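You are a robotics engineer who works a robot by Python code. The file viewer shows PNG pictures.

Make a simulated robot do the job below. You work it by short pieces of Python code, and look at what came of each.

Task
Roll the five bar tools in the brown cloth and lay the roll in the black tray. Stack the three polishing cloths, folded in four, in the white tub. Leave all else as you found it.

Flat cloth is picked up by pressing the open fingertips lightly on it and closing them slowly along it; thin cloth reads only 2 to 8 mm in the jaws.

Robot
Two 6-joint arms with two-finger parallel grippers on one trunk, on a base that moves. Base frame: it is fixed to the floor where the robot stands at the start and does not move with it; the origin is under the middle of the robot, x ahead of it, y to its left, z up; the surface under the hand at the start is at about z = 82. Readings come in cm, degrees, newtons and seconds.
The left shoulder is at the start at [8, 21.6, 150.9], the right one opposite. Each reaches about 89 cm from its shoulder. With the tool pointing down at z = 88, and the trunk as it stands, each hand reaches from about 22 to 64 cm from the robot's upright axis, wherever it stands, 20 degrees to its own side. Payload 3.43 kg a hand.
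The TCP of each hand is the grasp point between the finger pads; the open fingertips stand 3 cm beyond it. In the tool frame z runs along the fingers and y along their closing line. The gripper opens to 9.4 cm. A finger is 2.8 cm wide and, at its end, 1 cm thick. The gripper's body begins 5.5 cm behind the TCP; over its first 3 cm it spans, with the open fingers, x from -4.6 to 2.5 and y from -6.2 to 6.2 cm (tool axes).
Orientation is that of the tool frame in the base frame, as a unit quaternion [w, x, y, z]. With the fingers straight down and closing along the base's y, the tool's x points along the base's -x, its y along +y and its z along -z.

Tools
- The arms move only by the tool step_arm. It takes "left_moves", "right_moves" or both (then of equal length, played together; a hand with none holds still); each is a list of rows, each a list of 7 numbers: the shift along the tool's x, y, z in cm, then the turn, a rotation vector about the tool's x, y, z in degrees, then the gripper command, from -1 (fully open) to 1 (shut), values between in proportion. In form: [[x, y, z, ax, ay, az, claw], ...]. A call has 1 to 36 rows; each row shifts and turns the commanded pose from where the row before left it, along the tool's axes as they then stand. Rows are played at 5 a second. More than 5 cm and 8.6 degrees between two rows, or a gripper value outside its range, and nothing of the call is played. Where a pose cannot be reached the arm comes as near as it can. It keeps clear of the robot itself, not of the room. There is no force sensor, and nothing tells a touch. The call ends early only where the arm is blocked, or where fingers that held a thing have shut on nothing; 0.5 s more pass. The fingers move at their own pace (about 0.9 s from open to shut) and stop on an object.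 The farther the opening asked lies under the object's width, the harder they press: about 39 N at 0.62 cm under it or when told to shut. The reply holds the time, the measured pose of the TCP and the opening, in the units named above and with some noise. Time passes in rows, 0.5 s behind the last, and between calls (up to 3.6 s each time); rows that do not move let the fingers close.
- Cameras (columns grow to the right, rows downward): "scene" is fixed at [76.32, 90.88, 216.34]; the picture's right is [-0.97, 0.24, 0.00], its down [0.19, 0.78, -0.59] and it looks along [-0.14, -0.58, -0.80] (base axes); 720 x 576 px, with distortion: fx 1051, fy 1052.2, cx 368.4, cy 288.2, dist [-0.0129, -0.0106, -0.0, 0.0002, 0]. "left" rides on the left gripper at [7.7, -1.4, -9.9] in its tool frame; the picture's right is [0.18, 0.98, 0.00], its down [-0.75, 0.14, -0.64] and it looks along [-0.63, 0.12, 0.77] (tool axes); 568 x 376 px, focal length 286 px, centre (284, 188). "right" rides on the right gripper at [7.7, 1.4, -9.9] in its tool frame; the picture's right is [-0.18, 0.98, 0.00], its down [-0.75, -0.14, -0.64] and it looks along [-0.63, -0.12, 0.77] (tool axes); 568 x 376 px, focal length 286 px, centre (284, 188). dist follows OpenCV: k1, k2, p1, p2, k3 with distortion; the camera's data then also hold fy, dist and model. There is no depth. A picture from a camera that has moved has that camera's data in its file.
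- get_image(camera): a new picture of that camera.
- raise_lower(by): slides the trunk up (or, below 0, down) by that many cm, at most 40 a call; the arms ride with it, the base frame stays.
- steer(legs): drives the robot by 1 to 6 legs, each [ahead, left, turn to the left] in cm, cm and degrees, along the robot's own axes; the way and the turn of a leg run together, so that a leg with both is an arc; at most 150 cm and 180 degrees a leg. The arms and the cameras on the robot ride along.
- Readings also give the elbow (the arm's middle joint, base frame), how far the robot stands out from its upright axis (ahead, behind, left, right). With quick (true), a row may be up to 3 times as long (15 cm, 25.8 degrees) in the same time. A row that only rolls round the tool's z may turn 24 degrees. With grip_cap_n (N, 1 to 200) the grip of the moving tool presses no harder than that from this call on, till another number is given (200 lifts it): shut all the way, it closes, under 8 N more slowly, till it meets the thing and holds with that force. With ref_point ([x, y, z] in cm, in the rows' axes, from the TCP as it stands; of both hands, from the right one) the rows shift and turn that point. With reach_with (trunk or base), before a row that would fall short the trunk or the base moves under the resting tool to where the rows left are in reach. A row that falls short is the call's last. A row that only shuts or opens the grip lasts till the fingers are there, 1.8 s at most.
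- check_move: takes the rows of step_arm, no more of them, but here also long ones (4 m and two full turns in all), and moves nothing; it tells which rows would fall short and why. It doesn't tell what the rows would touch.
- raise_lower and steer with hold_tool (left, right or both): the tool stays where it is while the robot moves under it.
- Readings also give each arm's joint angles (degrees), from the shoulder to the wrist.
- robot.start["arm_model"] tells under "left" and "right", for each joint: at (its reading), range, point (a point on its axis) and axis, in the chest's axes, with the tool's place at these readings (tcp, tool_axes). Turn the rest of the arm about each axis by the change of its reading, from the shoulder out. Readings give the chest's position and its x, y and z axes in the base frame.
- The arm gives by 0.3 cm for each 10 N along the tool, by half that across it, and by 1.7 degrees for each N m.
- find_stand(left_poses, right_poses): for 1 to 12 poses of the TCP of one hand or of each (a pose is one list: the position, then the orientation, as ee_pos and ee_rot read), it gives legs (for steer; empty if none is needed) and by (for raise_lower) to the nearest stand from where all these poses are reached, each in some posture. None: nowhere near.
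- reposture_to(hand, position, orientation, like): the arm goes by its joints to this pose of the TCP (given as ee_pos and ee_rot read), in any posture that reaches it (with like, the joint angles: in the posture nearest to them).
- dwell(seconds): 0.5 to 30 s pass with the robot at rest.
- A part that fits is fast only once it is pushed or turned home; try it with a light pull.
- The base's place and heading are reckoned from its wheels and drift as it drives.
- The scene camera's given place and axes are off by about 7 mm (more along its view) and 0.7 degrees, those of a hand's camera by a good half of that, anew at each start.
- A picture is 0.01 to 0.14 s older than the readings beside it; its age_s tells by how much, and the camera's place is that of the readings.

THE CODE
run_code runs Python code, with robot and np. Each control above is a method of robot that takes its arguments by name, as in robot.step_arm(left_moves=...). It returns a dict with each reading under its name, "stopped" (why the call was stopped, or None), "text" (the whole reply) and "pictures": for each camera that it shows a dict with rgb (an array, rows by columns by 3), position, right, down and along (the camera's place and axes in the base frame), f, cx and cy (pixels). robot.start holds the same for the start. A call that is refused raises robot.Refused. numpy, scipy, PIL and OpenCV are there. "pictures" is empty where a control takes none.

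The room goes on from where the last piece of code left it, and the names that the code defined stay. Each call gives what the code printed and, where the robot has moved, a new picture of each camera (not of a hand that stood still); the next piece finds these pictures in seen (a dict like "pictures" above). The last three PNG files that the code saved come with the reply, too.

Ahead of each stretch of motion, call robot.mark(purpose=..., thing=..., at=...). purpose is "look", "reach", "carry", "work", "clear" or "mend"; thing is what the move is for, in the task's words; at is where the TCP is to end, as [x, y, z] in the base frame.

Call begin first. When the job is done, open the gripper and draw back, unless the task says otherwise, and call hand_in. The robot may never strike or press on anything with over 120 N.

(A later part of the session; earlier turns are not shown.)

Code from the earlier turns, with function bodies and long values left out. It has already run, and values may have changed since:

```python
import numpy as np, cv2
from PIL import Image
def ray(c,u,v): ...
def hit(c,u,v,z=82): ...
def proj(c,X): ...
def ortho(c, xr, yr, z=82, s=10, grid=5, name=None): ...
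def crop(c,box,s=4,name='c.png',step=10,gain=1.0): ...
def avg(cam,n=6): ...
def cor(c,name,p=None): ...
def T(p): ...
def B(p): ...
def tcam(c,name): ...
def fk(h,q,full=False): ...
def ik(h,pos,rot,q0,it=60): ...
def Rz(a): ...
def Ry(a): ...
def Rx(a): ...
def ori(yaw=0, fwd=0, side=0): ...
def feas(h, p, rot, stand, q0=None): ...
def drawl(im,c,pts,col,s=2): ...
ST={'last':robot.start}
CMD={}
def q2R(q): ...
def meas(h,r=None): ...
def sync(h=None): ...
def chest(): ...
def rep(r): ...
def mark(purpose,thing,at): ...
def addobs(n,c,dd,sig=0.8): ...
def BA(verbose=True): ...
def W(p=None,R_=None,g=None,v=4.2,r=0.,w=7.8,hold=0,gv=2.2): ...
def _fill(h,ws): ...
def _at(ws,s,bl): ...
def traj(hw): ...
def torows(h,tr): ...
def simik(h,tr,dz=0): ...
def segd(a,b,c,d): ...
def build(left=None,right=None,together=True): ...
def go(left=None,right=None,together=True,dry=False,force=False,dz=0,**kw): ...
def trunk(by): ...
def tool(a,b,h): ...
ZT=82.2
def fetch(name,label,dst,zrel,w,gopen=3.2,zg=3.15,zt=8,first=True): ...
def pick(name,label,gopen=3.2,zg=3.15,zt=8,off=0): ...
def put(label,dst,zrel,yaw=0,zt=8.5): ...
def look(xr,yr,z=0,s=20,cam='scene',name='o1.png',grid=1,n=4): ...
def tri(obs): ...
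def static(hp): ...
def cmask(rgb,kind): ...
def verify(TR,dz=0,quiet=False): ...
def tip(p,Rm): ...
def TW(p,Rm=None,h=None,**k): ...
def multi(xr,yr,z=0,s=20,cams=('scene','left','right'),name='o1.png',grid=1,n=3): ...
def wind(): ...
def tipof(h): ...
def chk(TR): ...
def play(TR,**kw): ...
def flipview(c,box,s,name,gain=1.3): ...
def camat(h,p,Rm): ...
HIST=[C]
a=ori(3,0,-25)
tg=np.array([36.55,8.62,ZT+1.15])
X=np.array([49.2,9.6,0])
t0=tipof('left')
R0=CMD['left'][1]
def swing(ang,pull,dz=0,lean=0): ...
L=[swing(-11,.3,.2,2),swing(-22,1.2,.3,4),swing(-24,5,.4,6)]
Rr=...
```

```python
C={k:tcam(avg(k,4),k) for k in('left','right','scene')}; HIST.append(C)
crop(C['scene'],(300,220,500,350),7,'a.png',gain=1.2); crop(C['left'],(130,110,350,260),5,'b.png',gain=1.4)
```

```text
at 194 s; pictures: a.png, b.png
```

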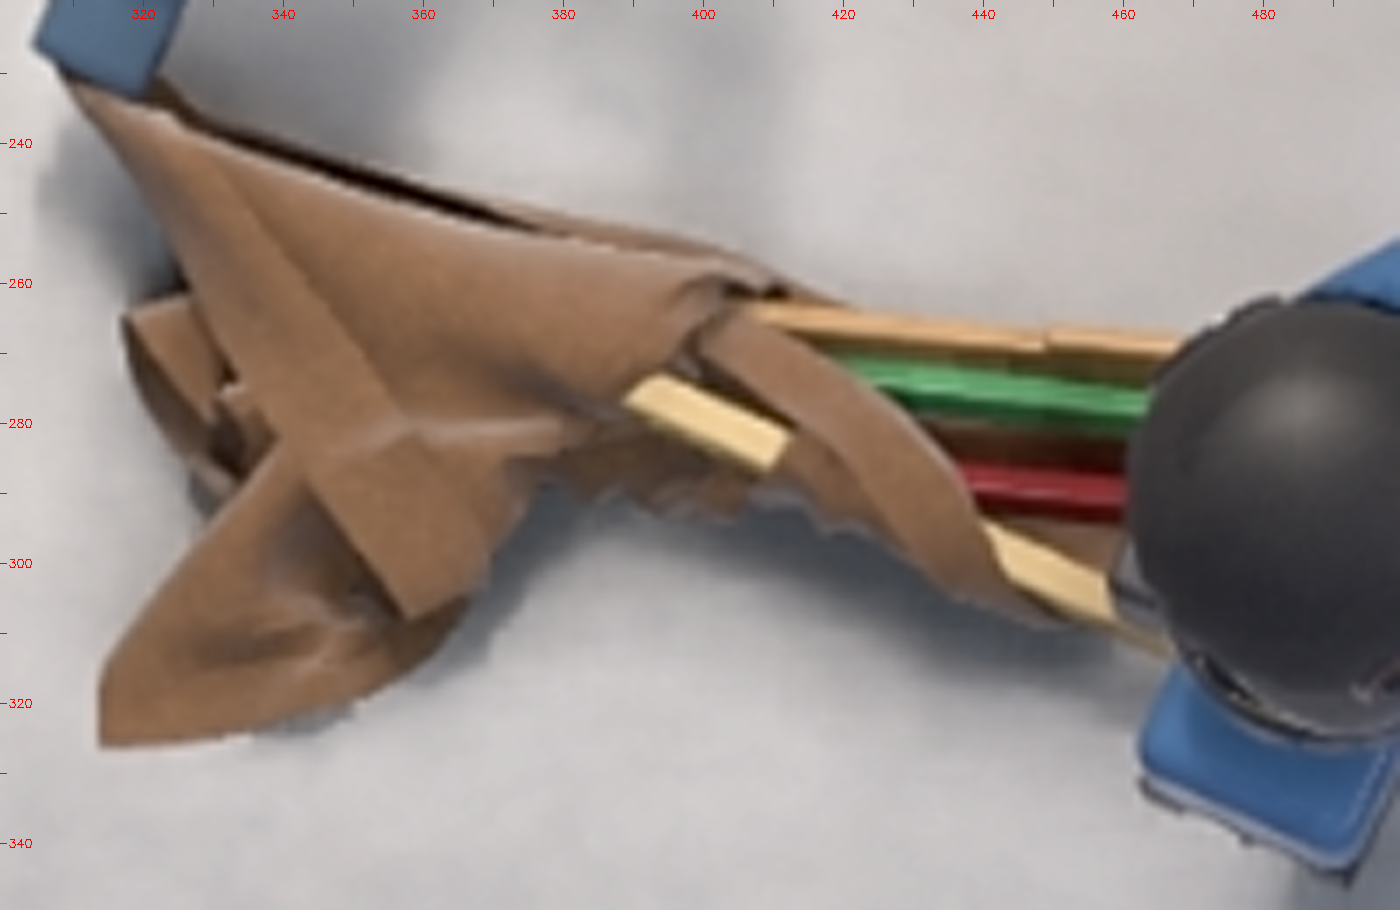

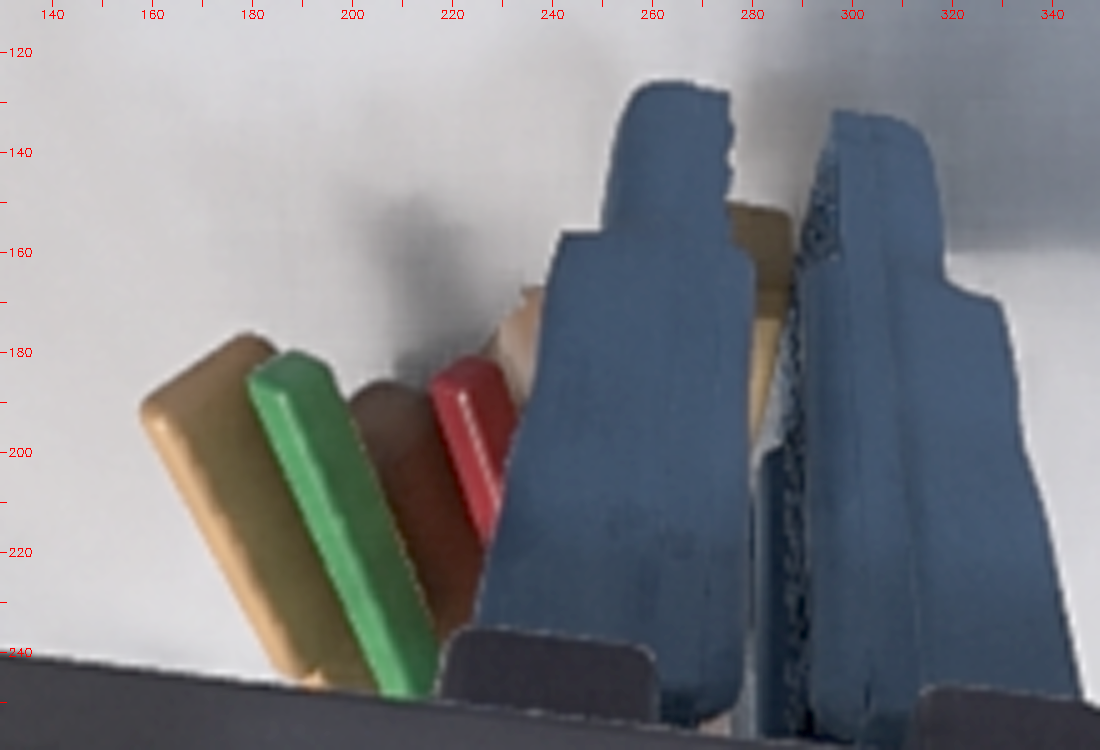

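```python
L=[swing(-24,7.3,.6,7)]; L[0].update(r=0,v=.7)
Rr=[TW((65.2,.7,ZT+4.5),ori(0,26,38),v=.7)]
go(L,Rr,dry=True); r=go(L,Rr)
C={k:tcam(avg(k,4),k) for k in('left','right','scene')}; HIST.append(C)
crop(C['scene'],(290,220,510,350),6,'a.png',gain=1.2)
```

```text
left rows 5 ik miss 0.01cm 0.0deg @3 max dq 1 j6 min -113 j4 min 102 elbow zmin 107 body low 6.4 qend [45, -12, 0, 104, 16, -113, -63]
right rows 5 ik miss 0.01cm 0.0deg @3 max dq 1 j6 min -43 j4 min 55 elbow zmin 112 body low 5.7 qend [-29, 25, 0, 55, 25, -40, 25]
arm-arm clearance 22.0 @0
t=195.4 stopped=None chest=143.8
 left [30.7  17.94 86.64] z[-0.07 -0.43 -0.9 ] gap 0.88 err [ 0.06  0.16 -0.01] 0.1deg q[45, -12, 0, 104, 16, -113, -64]
 right [63.82 -0.95 88.86] z[ 0.44  0.56 -0.71] gap 0.21 err [-0.07  0.01  0.04] 0.4deg q[-29, 25, 0, 56, 25, -40, 25]
at 198 s; pictures: scene, right, left, a.png
```

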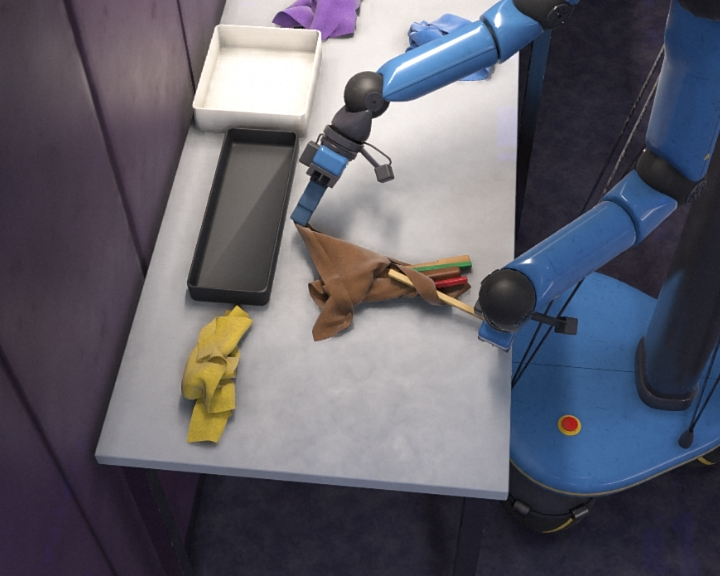

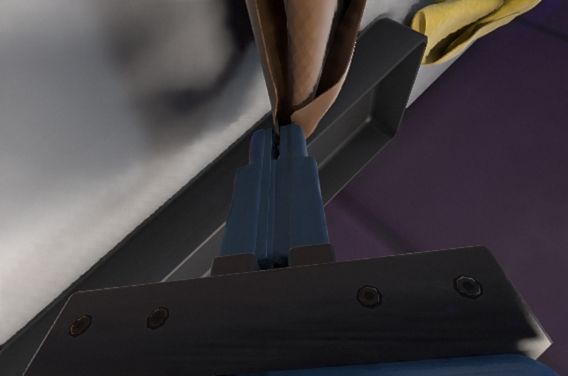

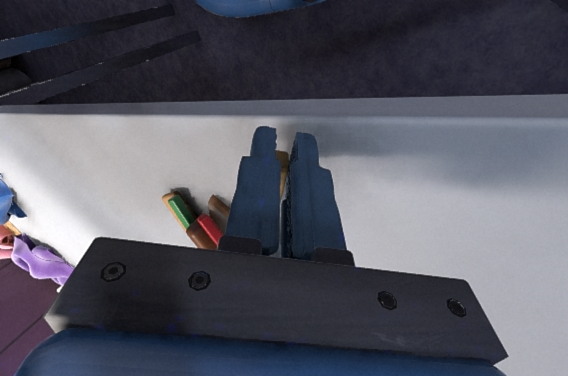

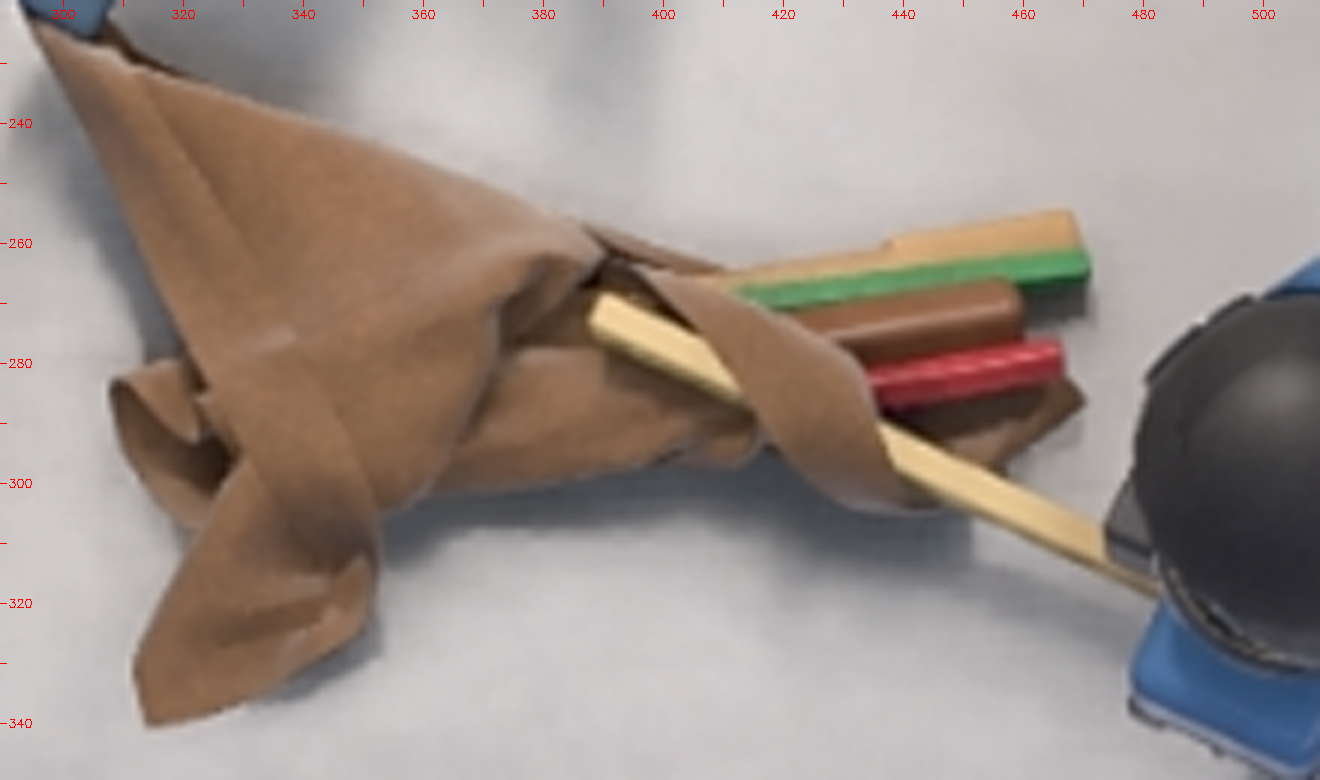

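```python
t1=tipof('left'); R1_=CMD['left'][1]
L=[TW(t1+[-.6,5.5,.6],Rz(-14)@Ry(-7)@Rx(6)@R1_,v=1.0)]
Rr=[TW((65,-3.3,ZT+5),ori(0,24,34),v=1.0)]
go(L,Rr,dry=True); r=go(L,Rr)
C={k:tcam(avg(k,4),k) for k in('left','right','scene')}; HIST.append(C)
crop(C['scene'],(290,200,510,350),6,'a.png',gain=1.2)
```

```text
left rows 7 ik miss 0.01cm 0.0deg @5 max dq 4 j6 min -113 j4 min 104 elbow zmin 107 body low 6.6 qend [51, -9, 0, 105, 11, -112, -86]
right rows 7 ik miss 0.01cm 0.0deg @1 max dq 2 j6 min -49 j4 min 56 elbow zmin 112 body low 6.0 qend [-26, 22, 0, 63, 22, -49, 24]
arm-arm clearance 25.8 @0
t=204.5 stopped=None chest=143.8
 left [30.03 23.17 87.31] z[-0.04 -0.34 -0.94] gap 0.88 err [ 0.09  0.18 -0.06] 0.3deg q[51, -9, 0, 104, 11, -112, -86]
 right [63.61 -4.8  89.43] z[ 0.4   0.52 -0.75] gap 0.21 err [-0.17  0.03 -0.04] 0.7deg q[-26, 22, 0, 63, 23, -49, 23]
at 208 s; pictures: scene, right, left, a.png
```

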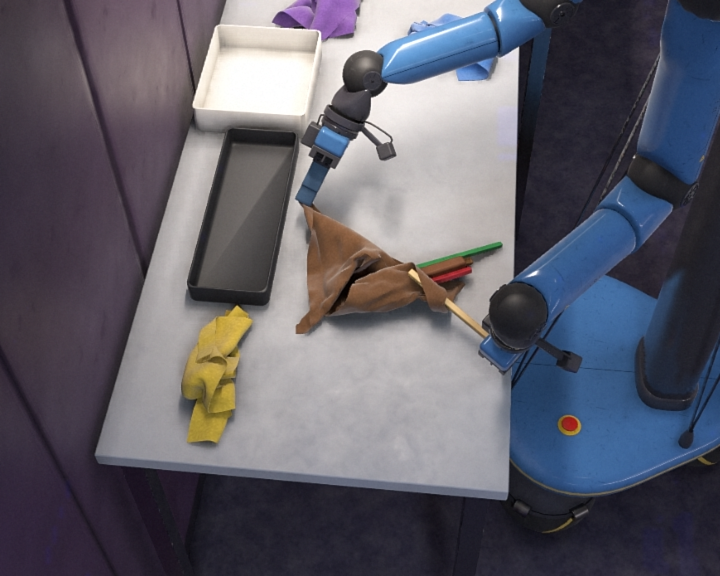

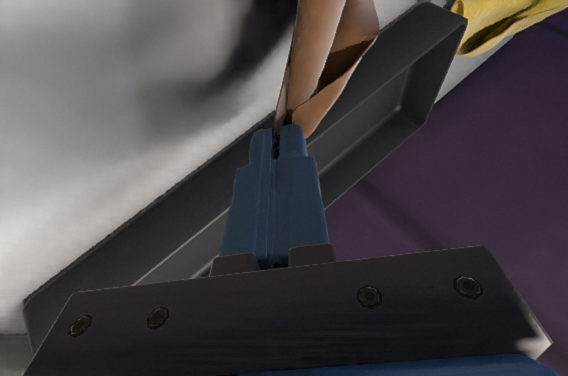

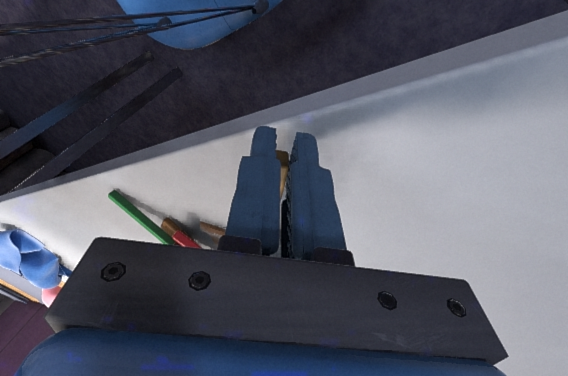

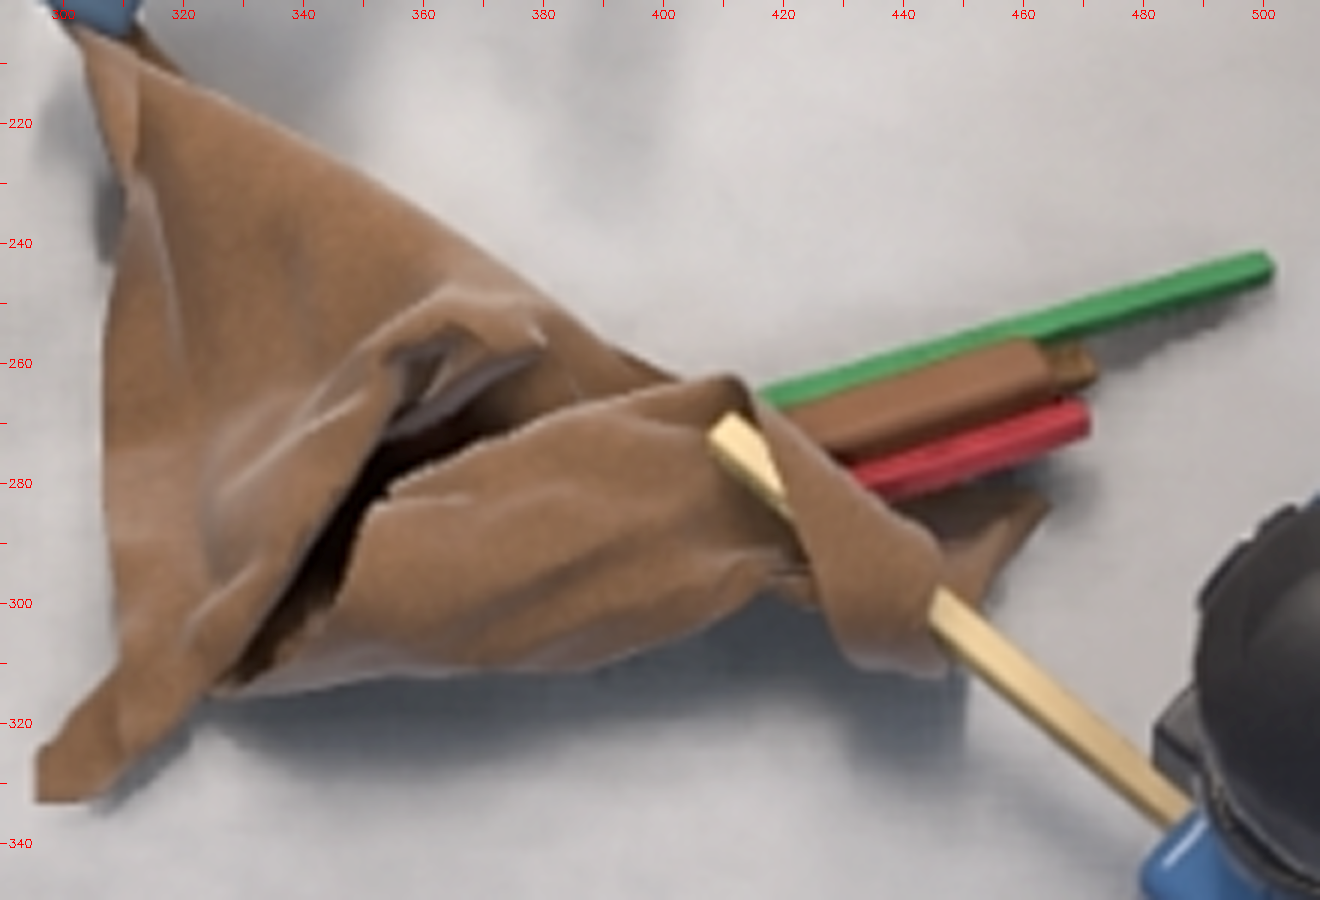

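```python
t1=tipof('left'); R1_=CMD['left'][1]
L=[TW(t1+[-.3,5,.6],Rz(-8)@Ry(-4)@Rx(4)@R1_,v=1.0)]
Rr=[TW((65.3,-4.3,ZT+5),ori(0,24,34),v=1.0)]
go(L,Rr,dry=True); r=go(L,Rr)
C={k:tcam(avg(k,4),k) for k in('left','right','scene')}; HIST.append(C)
crop(C['scene'],(290,200,530,380),5,'a.png',gain=1.2)
```

```text
left rows 6 ik miss 0.01cm 0.0deg @1 max dq 3 j6 min -112 j4 min 103 elbow zmin 107 body low 8.3 qend [56, -6, 0, 103, 9, -111, -100]
right rows 6 ik miss 0.00cm 0.0deg @0 max dq 0 j6 min -50 j4 min 63 elbow zmin 112 body low 7.1 qend [-25, 22, 0, 63, 23, -50, 22]
arm-arm clearance 27.0 @0
t=213.5 stopped=None chest=143.8
 left [29.63 28.02 88.04] z[-0.01 -0.27 -0.96] gap 0.88 err [0.07 0.23 0.  ] 0.2deg q[57, -6, 0, 103, 9, -110, -100]
 right [64.02 -5.84 89.41] z[ 0.41  0.52 -0.75] gap 0.21 err [-0.06 -0.01 -0.06] 0.4deg q[-25, 22, 0, 63, 24, -49, 22]
at 214 s; pictures: scene, right, left, a.png
```

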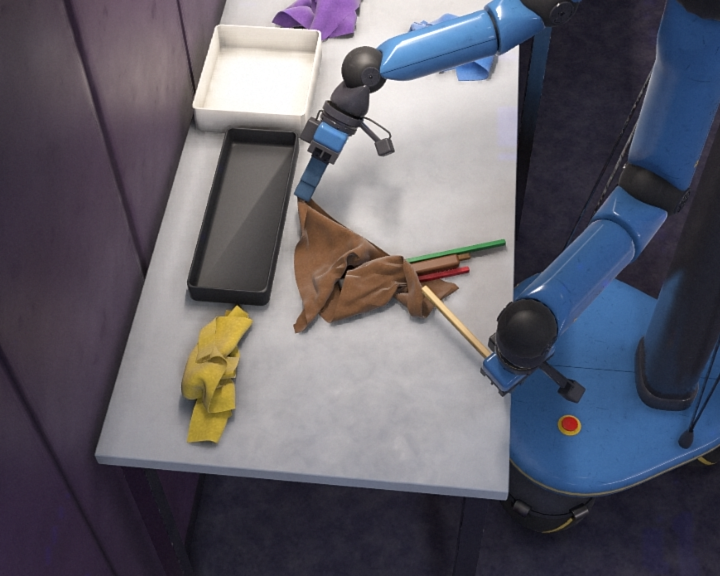

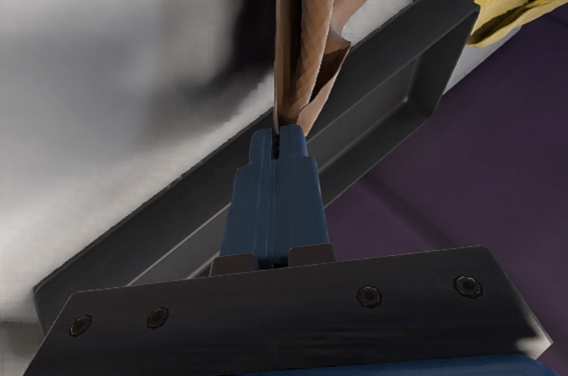

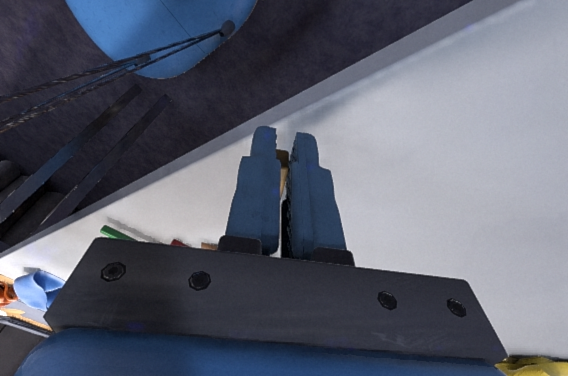

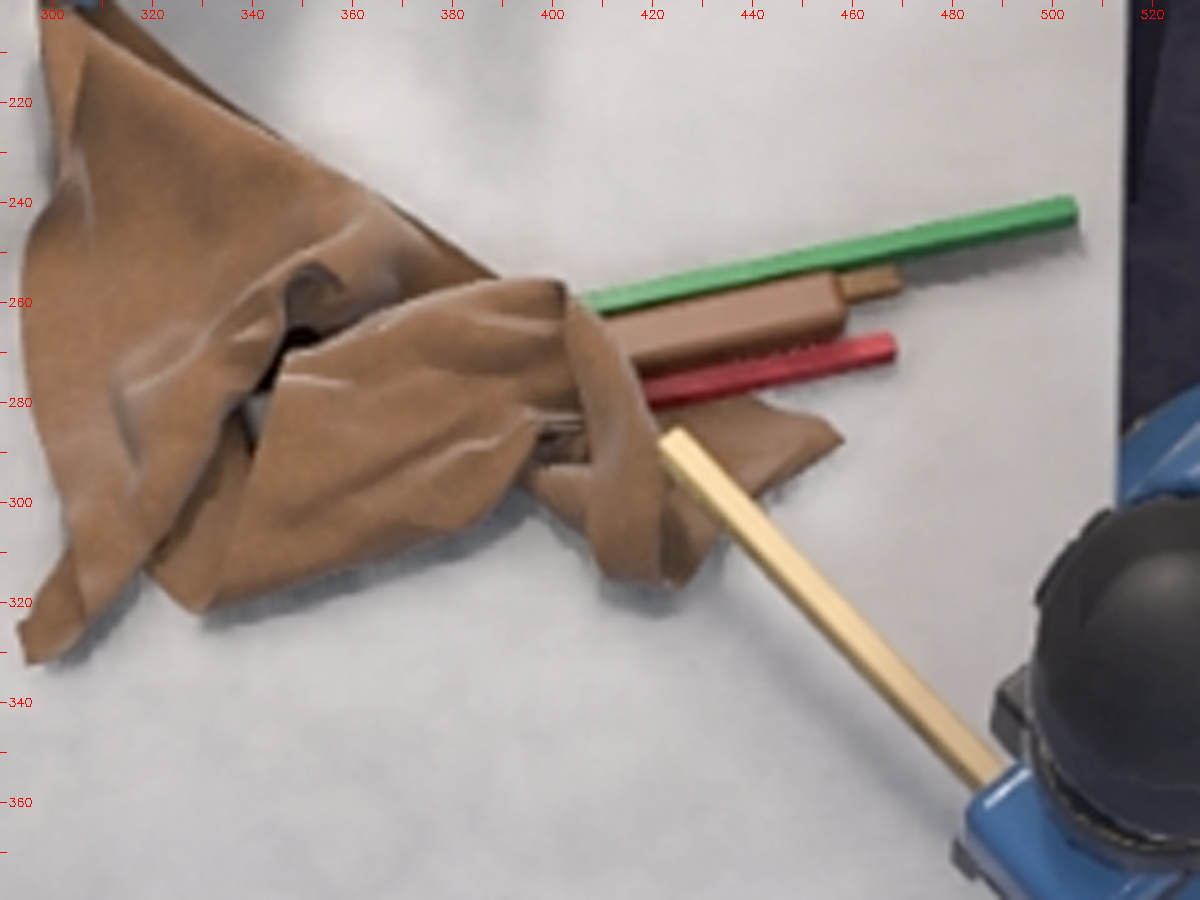

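```python
a=Rz(-50)@Rx(8)@R0
ax=CMD['left'][1]@R0.T@np.array([1,.05,.02]); print('fork axis now',ax)
mark('mend','bar tool (forked pick)',(37,39,ZT+3.5))
L=[TW((34,35,ZT+3),Ry(-5)@a,v=2.5,r=2),TW((38,39,ZT+.55),a,v=1.5),W(g=2.2,gv=9,hold=1),TW((39,40.5,ZT+6),a,v=2.5,r=2),TW((58,24,ZT+7.5),ori(-20,15,-12),g=3,v=4)]
go(left=L,dry=True); r=go(left=L)
C={k:tcam(avg(k,4),k) for k in('left','right','scene')}; HIST.append(C)
crop(C['left'],(40,0,400,260),3,'a.png',gain=1.2)
```

```text
fork axis now [ 0.68 -0.69  0.23]
left rows 20 ik miss 0.00cm 0.0deg @18 max dq 9 j6 min -111 j4 min 64 elbow zmin 107 body low 6.8 qend [29, 16, 0, 84, 17, -92, -45]
arm-arm clearance 23.5 @19
t=219.0 stopped=None chest=143.8
 left [57.36 24.74 92.55] z[ 0.26 -0.2  -0.94] gap 2.99 err [0.14 0.14 0.02] 0.3deg q[29, 16, 0, 84, 18, -92, -45]
 right [64.04 -5.85 89.46] z[ 0.41  0.52 -0.75] gap 0.21 err [-0.04 -0.01 -0.01] 0.4deg q[-24, 22, 0, 63, 23, -50, 22]
at 219 s; pictures: scene, left, a.png
```

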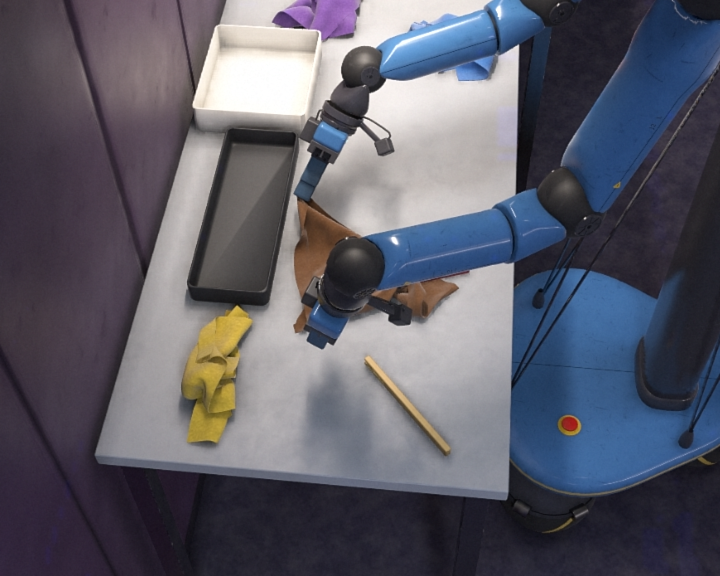

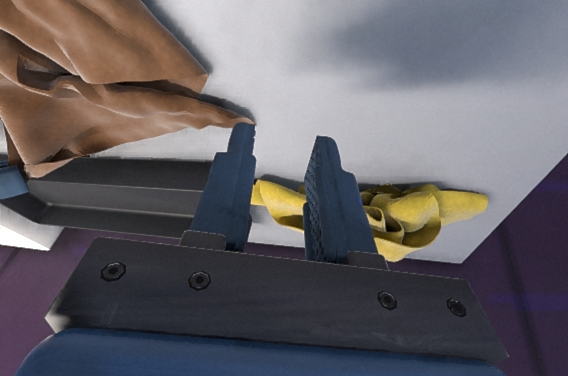

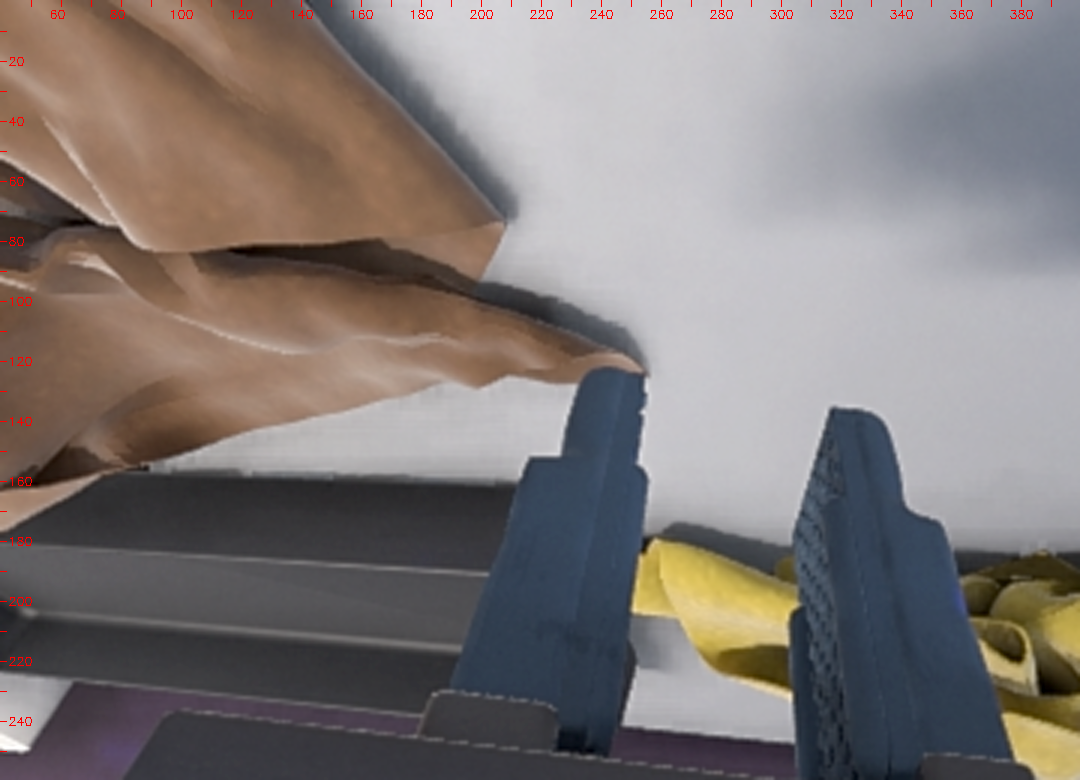

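```python
C={k:tcam(avg(k,4),k) for k in ('scene','left','right')}
Image.fromarray(cv2.resize(C['scene']['rgb'],None,fx=1.6,fy=1.6,interpolation=cv2.INTER_CUBIC)).save('a.png')
Image.fromarray(np.concatenate([cv2.resize(C[k]['rgb'],None,fx=1.8,fy=1.8,interpolation=cv2.INTER_CUBIC) for k in('left','right')],0)).save('b.png')
ortho(C['scene'],(25,90),(-72,46),z=ZT,s=10,grid=5,name='o1.png')
rep(ST['last'])
```

```text
t=219.0 stopped=None chest=143.8
 left [57.36 24.74 92.55] z[ 0.26 -0.2  -0.94] gap 2.99 err [0.14 0.14 0.02] 0.3deg q[29, 16, 0, 84, 18, -92, -45]
 right [64.04 -5.85 89.46] z[ 0.41  0.52 -0.75] gap 0.21 err [-0.04 -0.01 -0.01] 0.4deg q[-24, 22, 0, 63, 23, -50, 22]
at 219 s; pictures: a.png, b.png, o1.png
```

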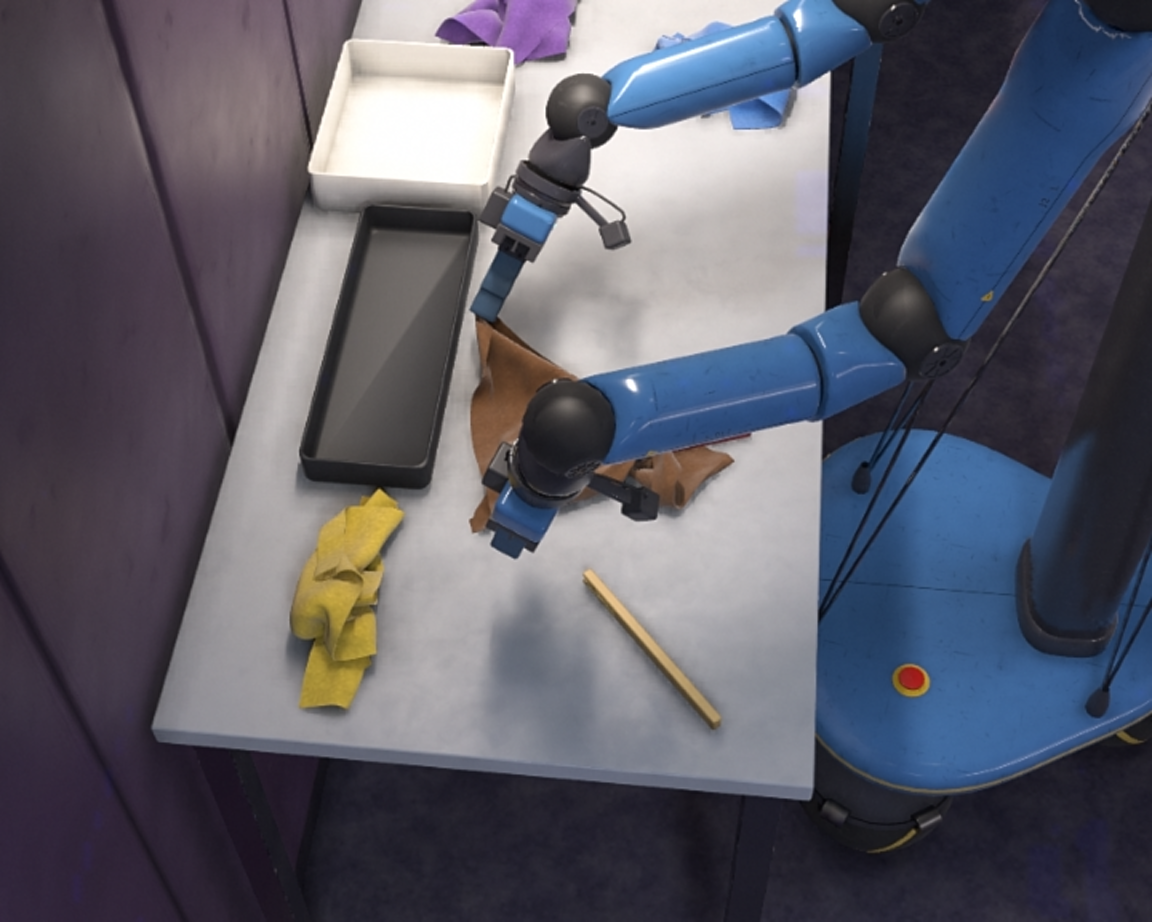

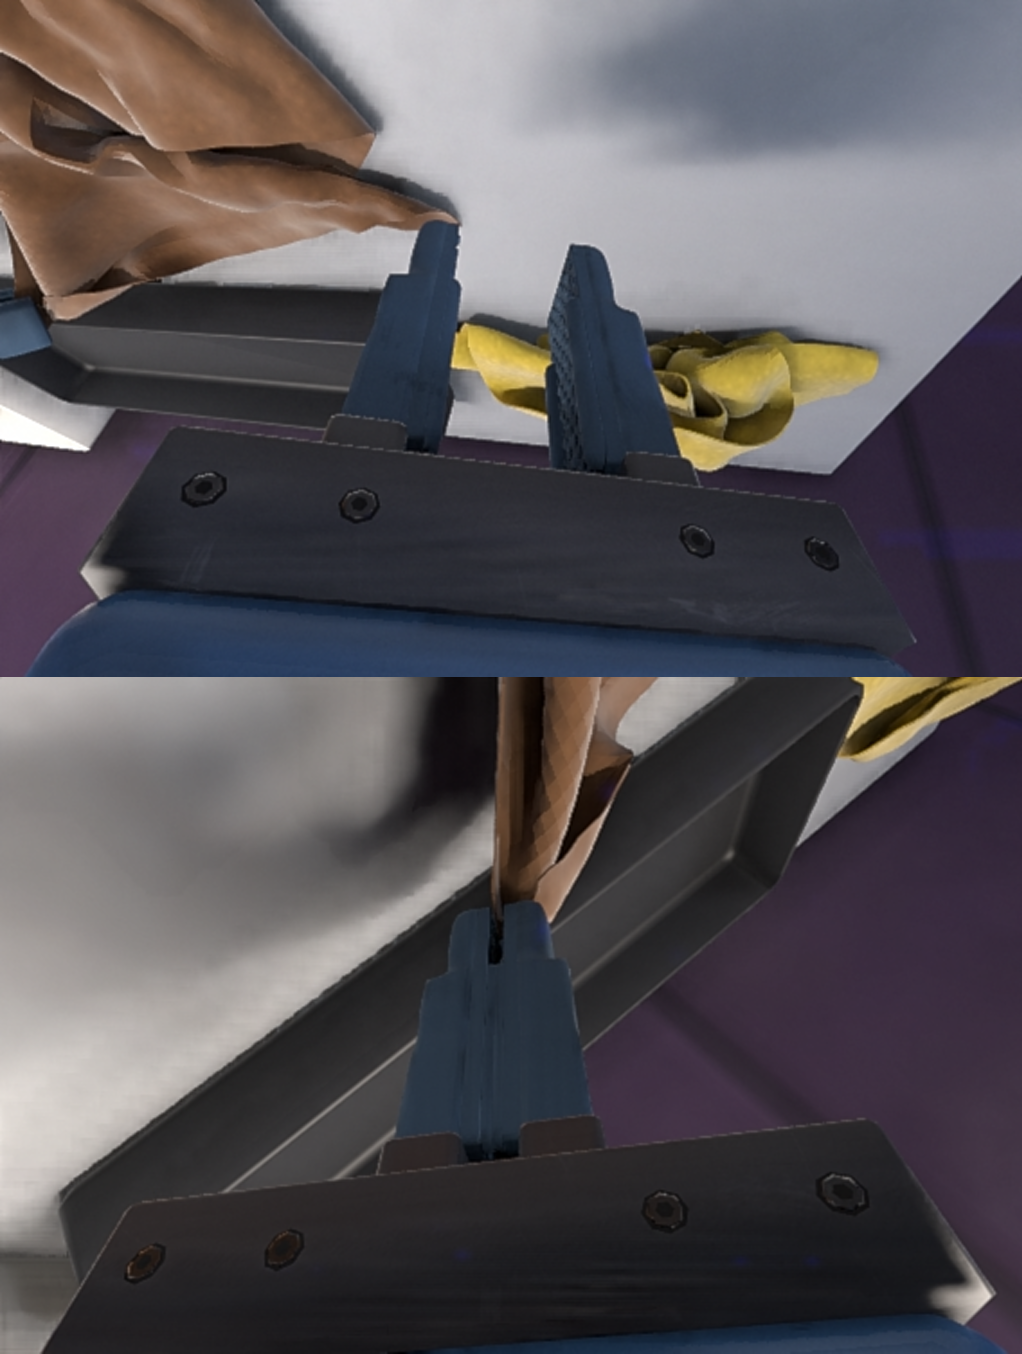

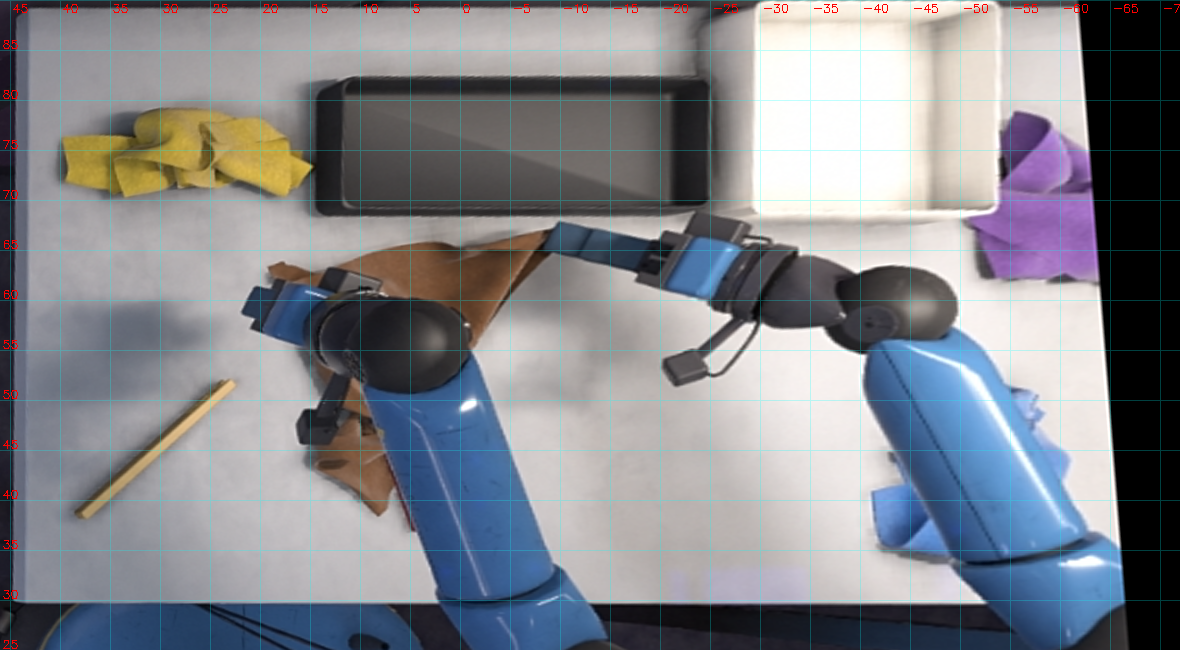

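```python
print(len(HIST), [type(x) for x in HIST[-3:]], [list(x.keys())[:5] for x in HIST[-3:]])
crop(C['left'],(90,40,300,200),5,'a.png')
crop(C['scene'],(280,280,360,360),10,'b.png',gain=1.2)
print(tri([(C['left'],(255,123)),(C['scene'],(296,331))]))
print(hit(C['left'],255,123,ZT+.3),hit(C['scene'],296,331,ZT+.3))
```

```text
7 [<class 'dict'>, <class 'dict'>, <class 'dict'>] [['left', 'right', 'scene'], ['left', 'right', 'scene'], ['left', 'right', 'scene']]
(array([63.1 , 19.44, 82.51]), [[-2.3, 1.6], [0.2, 1.5]])
[62.93 19.68 82.5 ] [63.18 19.15 82.5 ]
at 219 s; pictures: a.png, b.png
```

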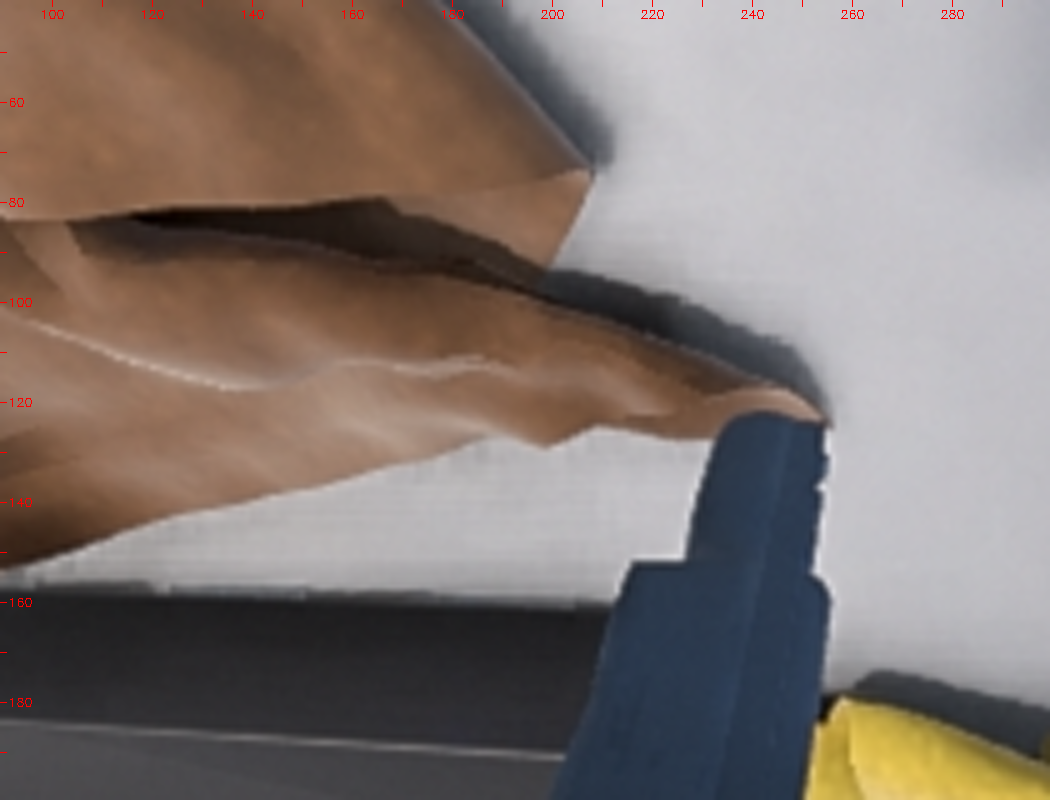

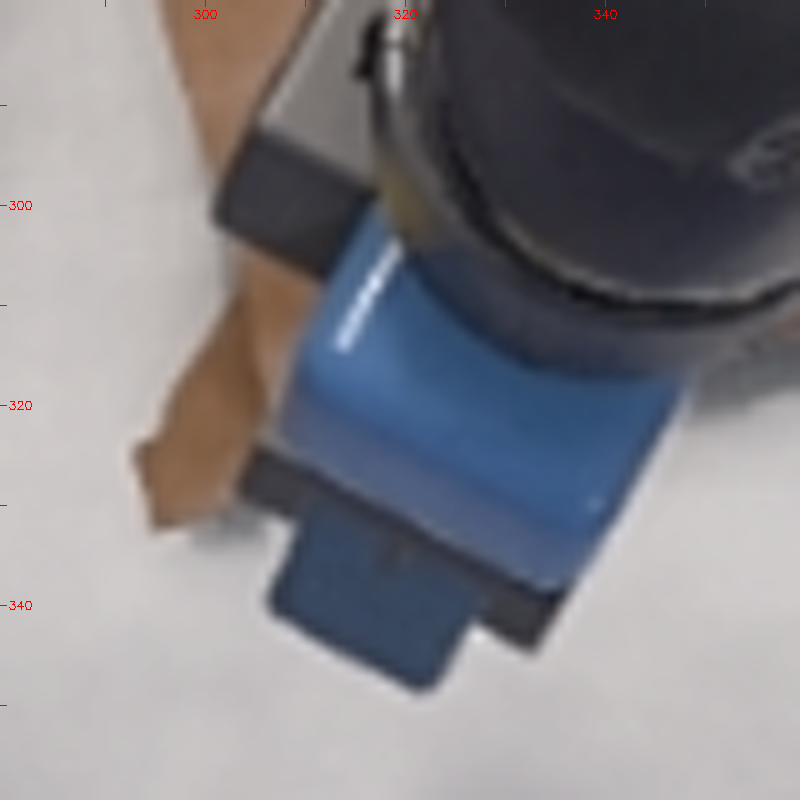

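```python
ims=[ortho(h_['scene'],(27,72),(-15,30),z=ZT+.5,s=12,grid=5) for h_ in HIST[-4:]]
Image.fromarray(np.concatenate([np.concatenate(ims[:2],1),np.concatenate(ims[2:],1)],0)).save('a.png')
ortho(C['left'],(48,70),(0,26),z=ZT+.7,s=36,grid=1,name='b.png')
ims=[cv2.resize(h_['left']['rgb'],None,fx=1.1,fy=1.1) for h_ in HIST[-4:]]
Image.fromarray(np.concatenate([np.concatenate(ims[:2],1),np.concatenate(ims[2:],1)],0)).save('c.png')
```

```text
at 219 s; pictures: a.png, b.png, c.png
```

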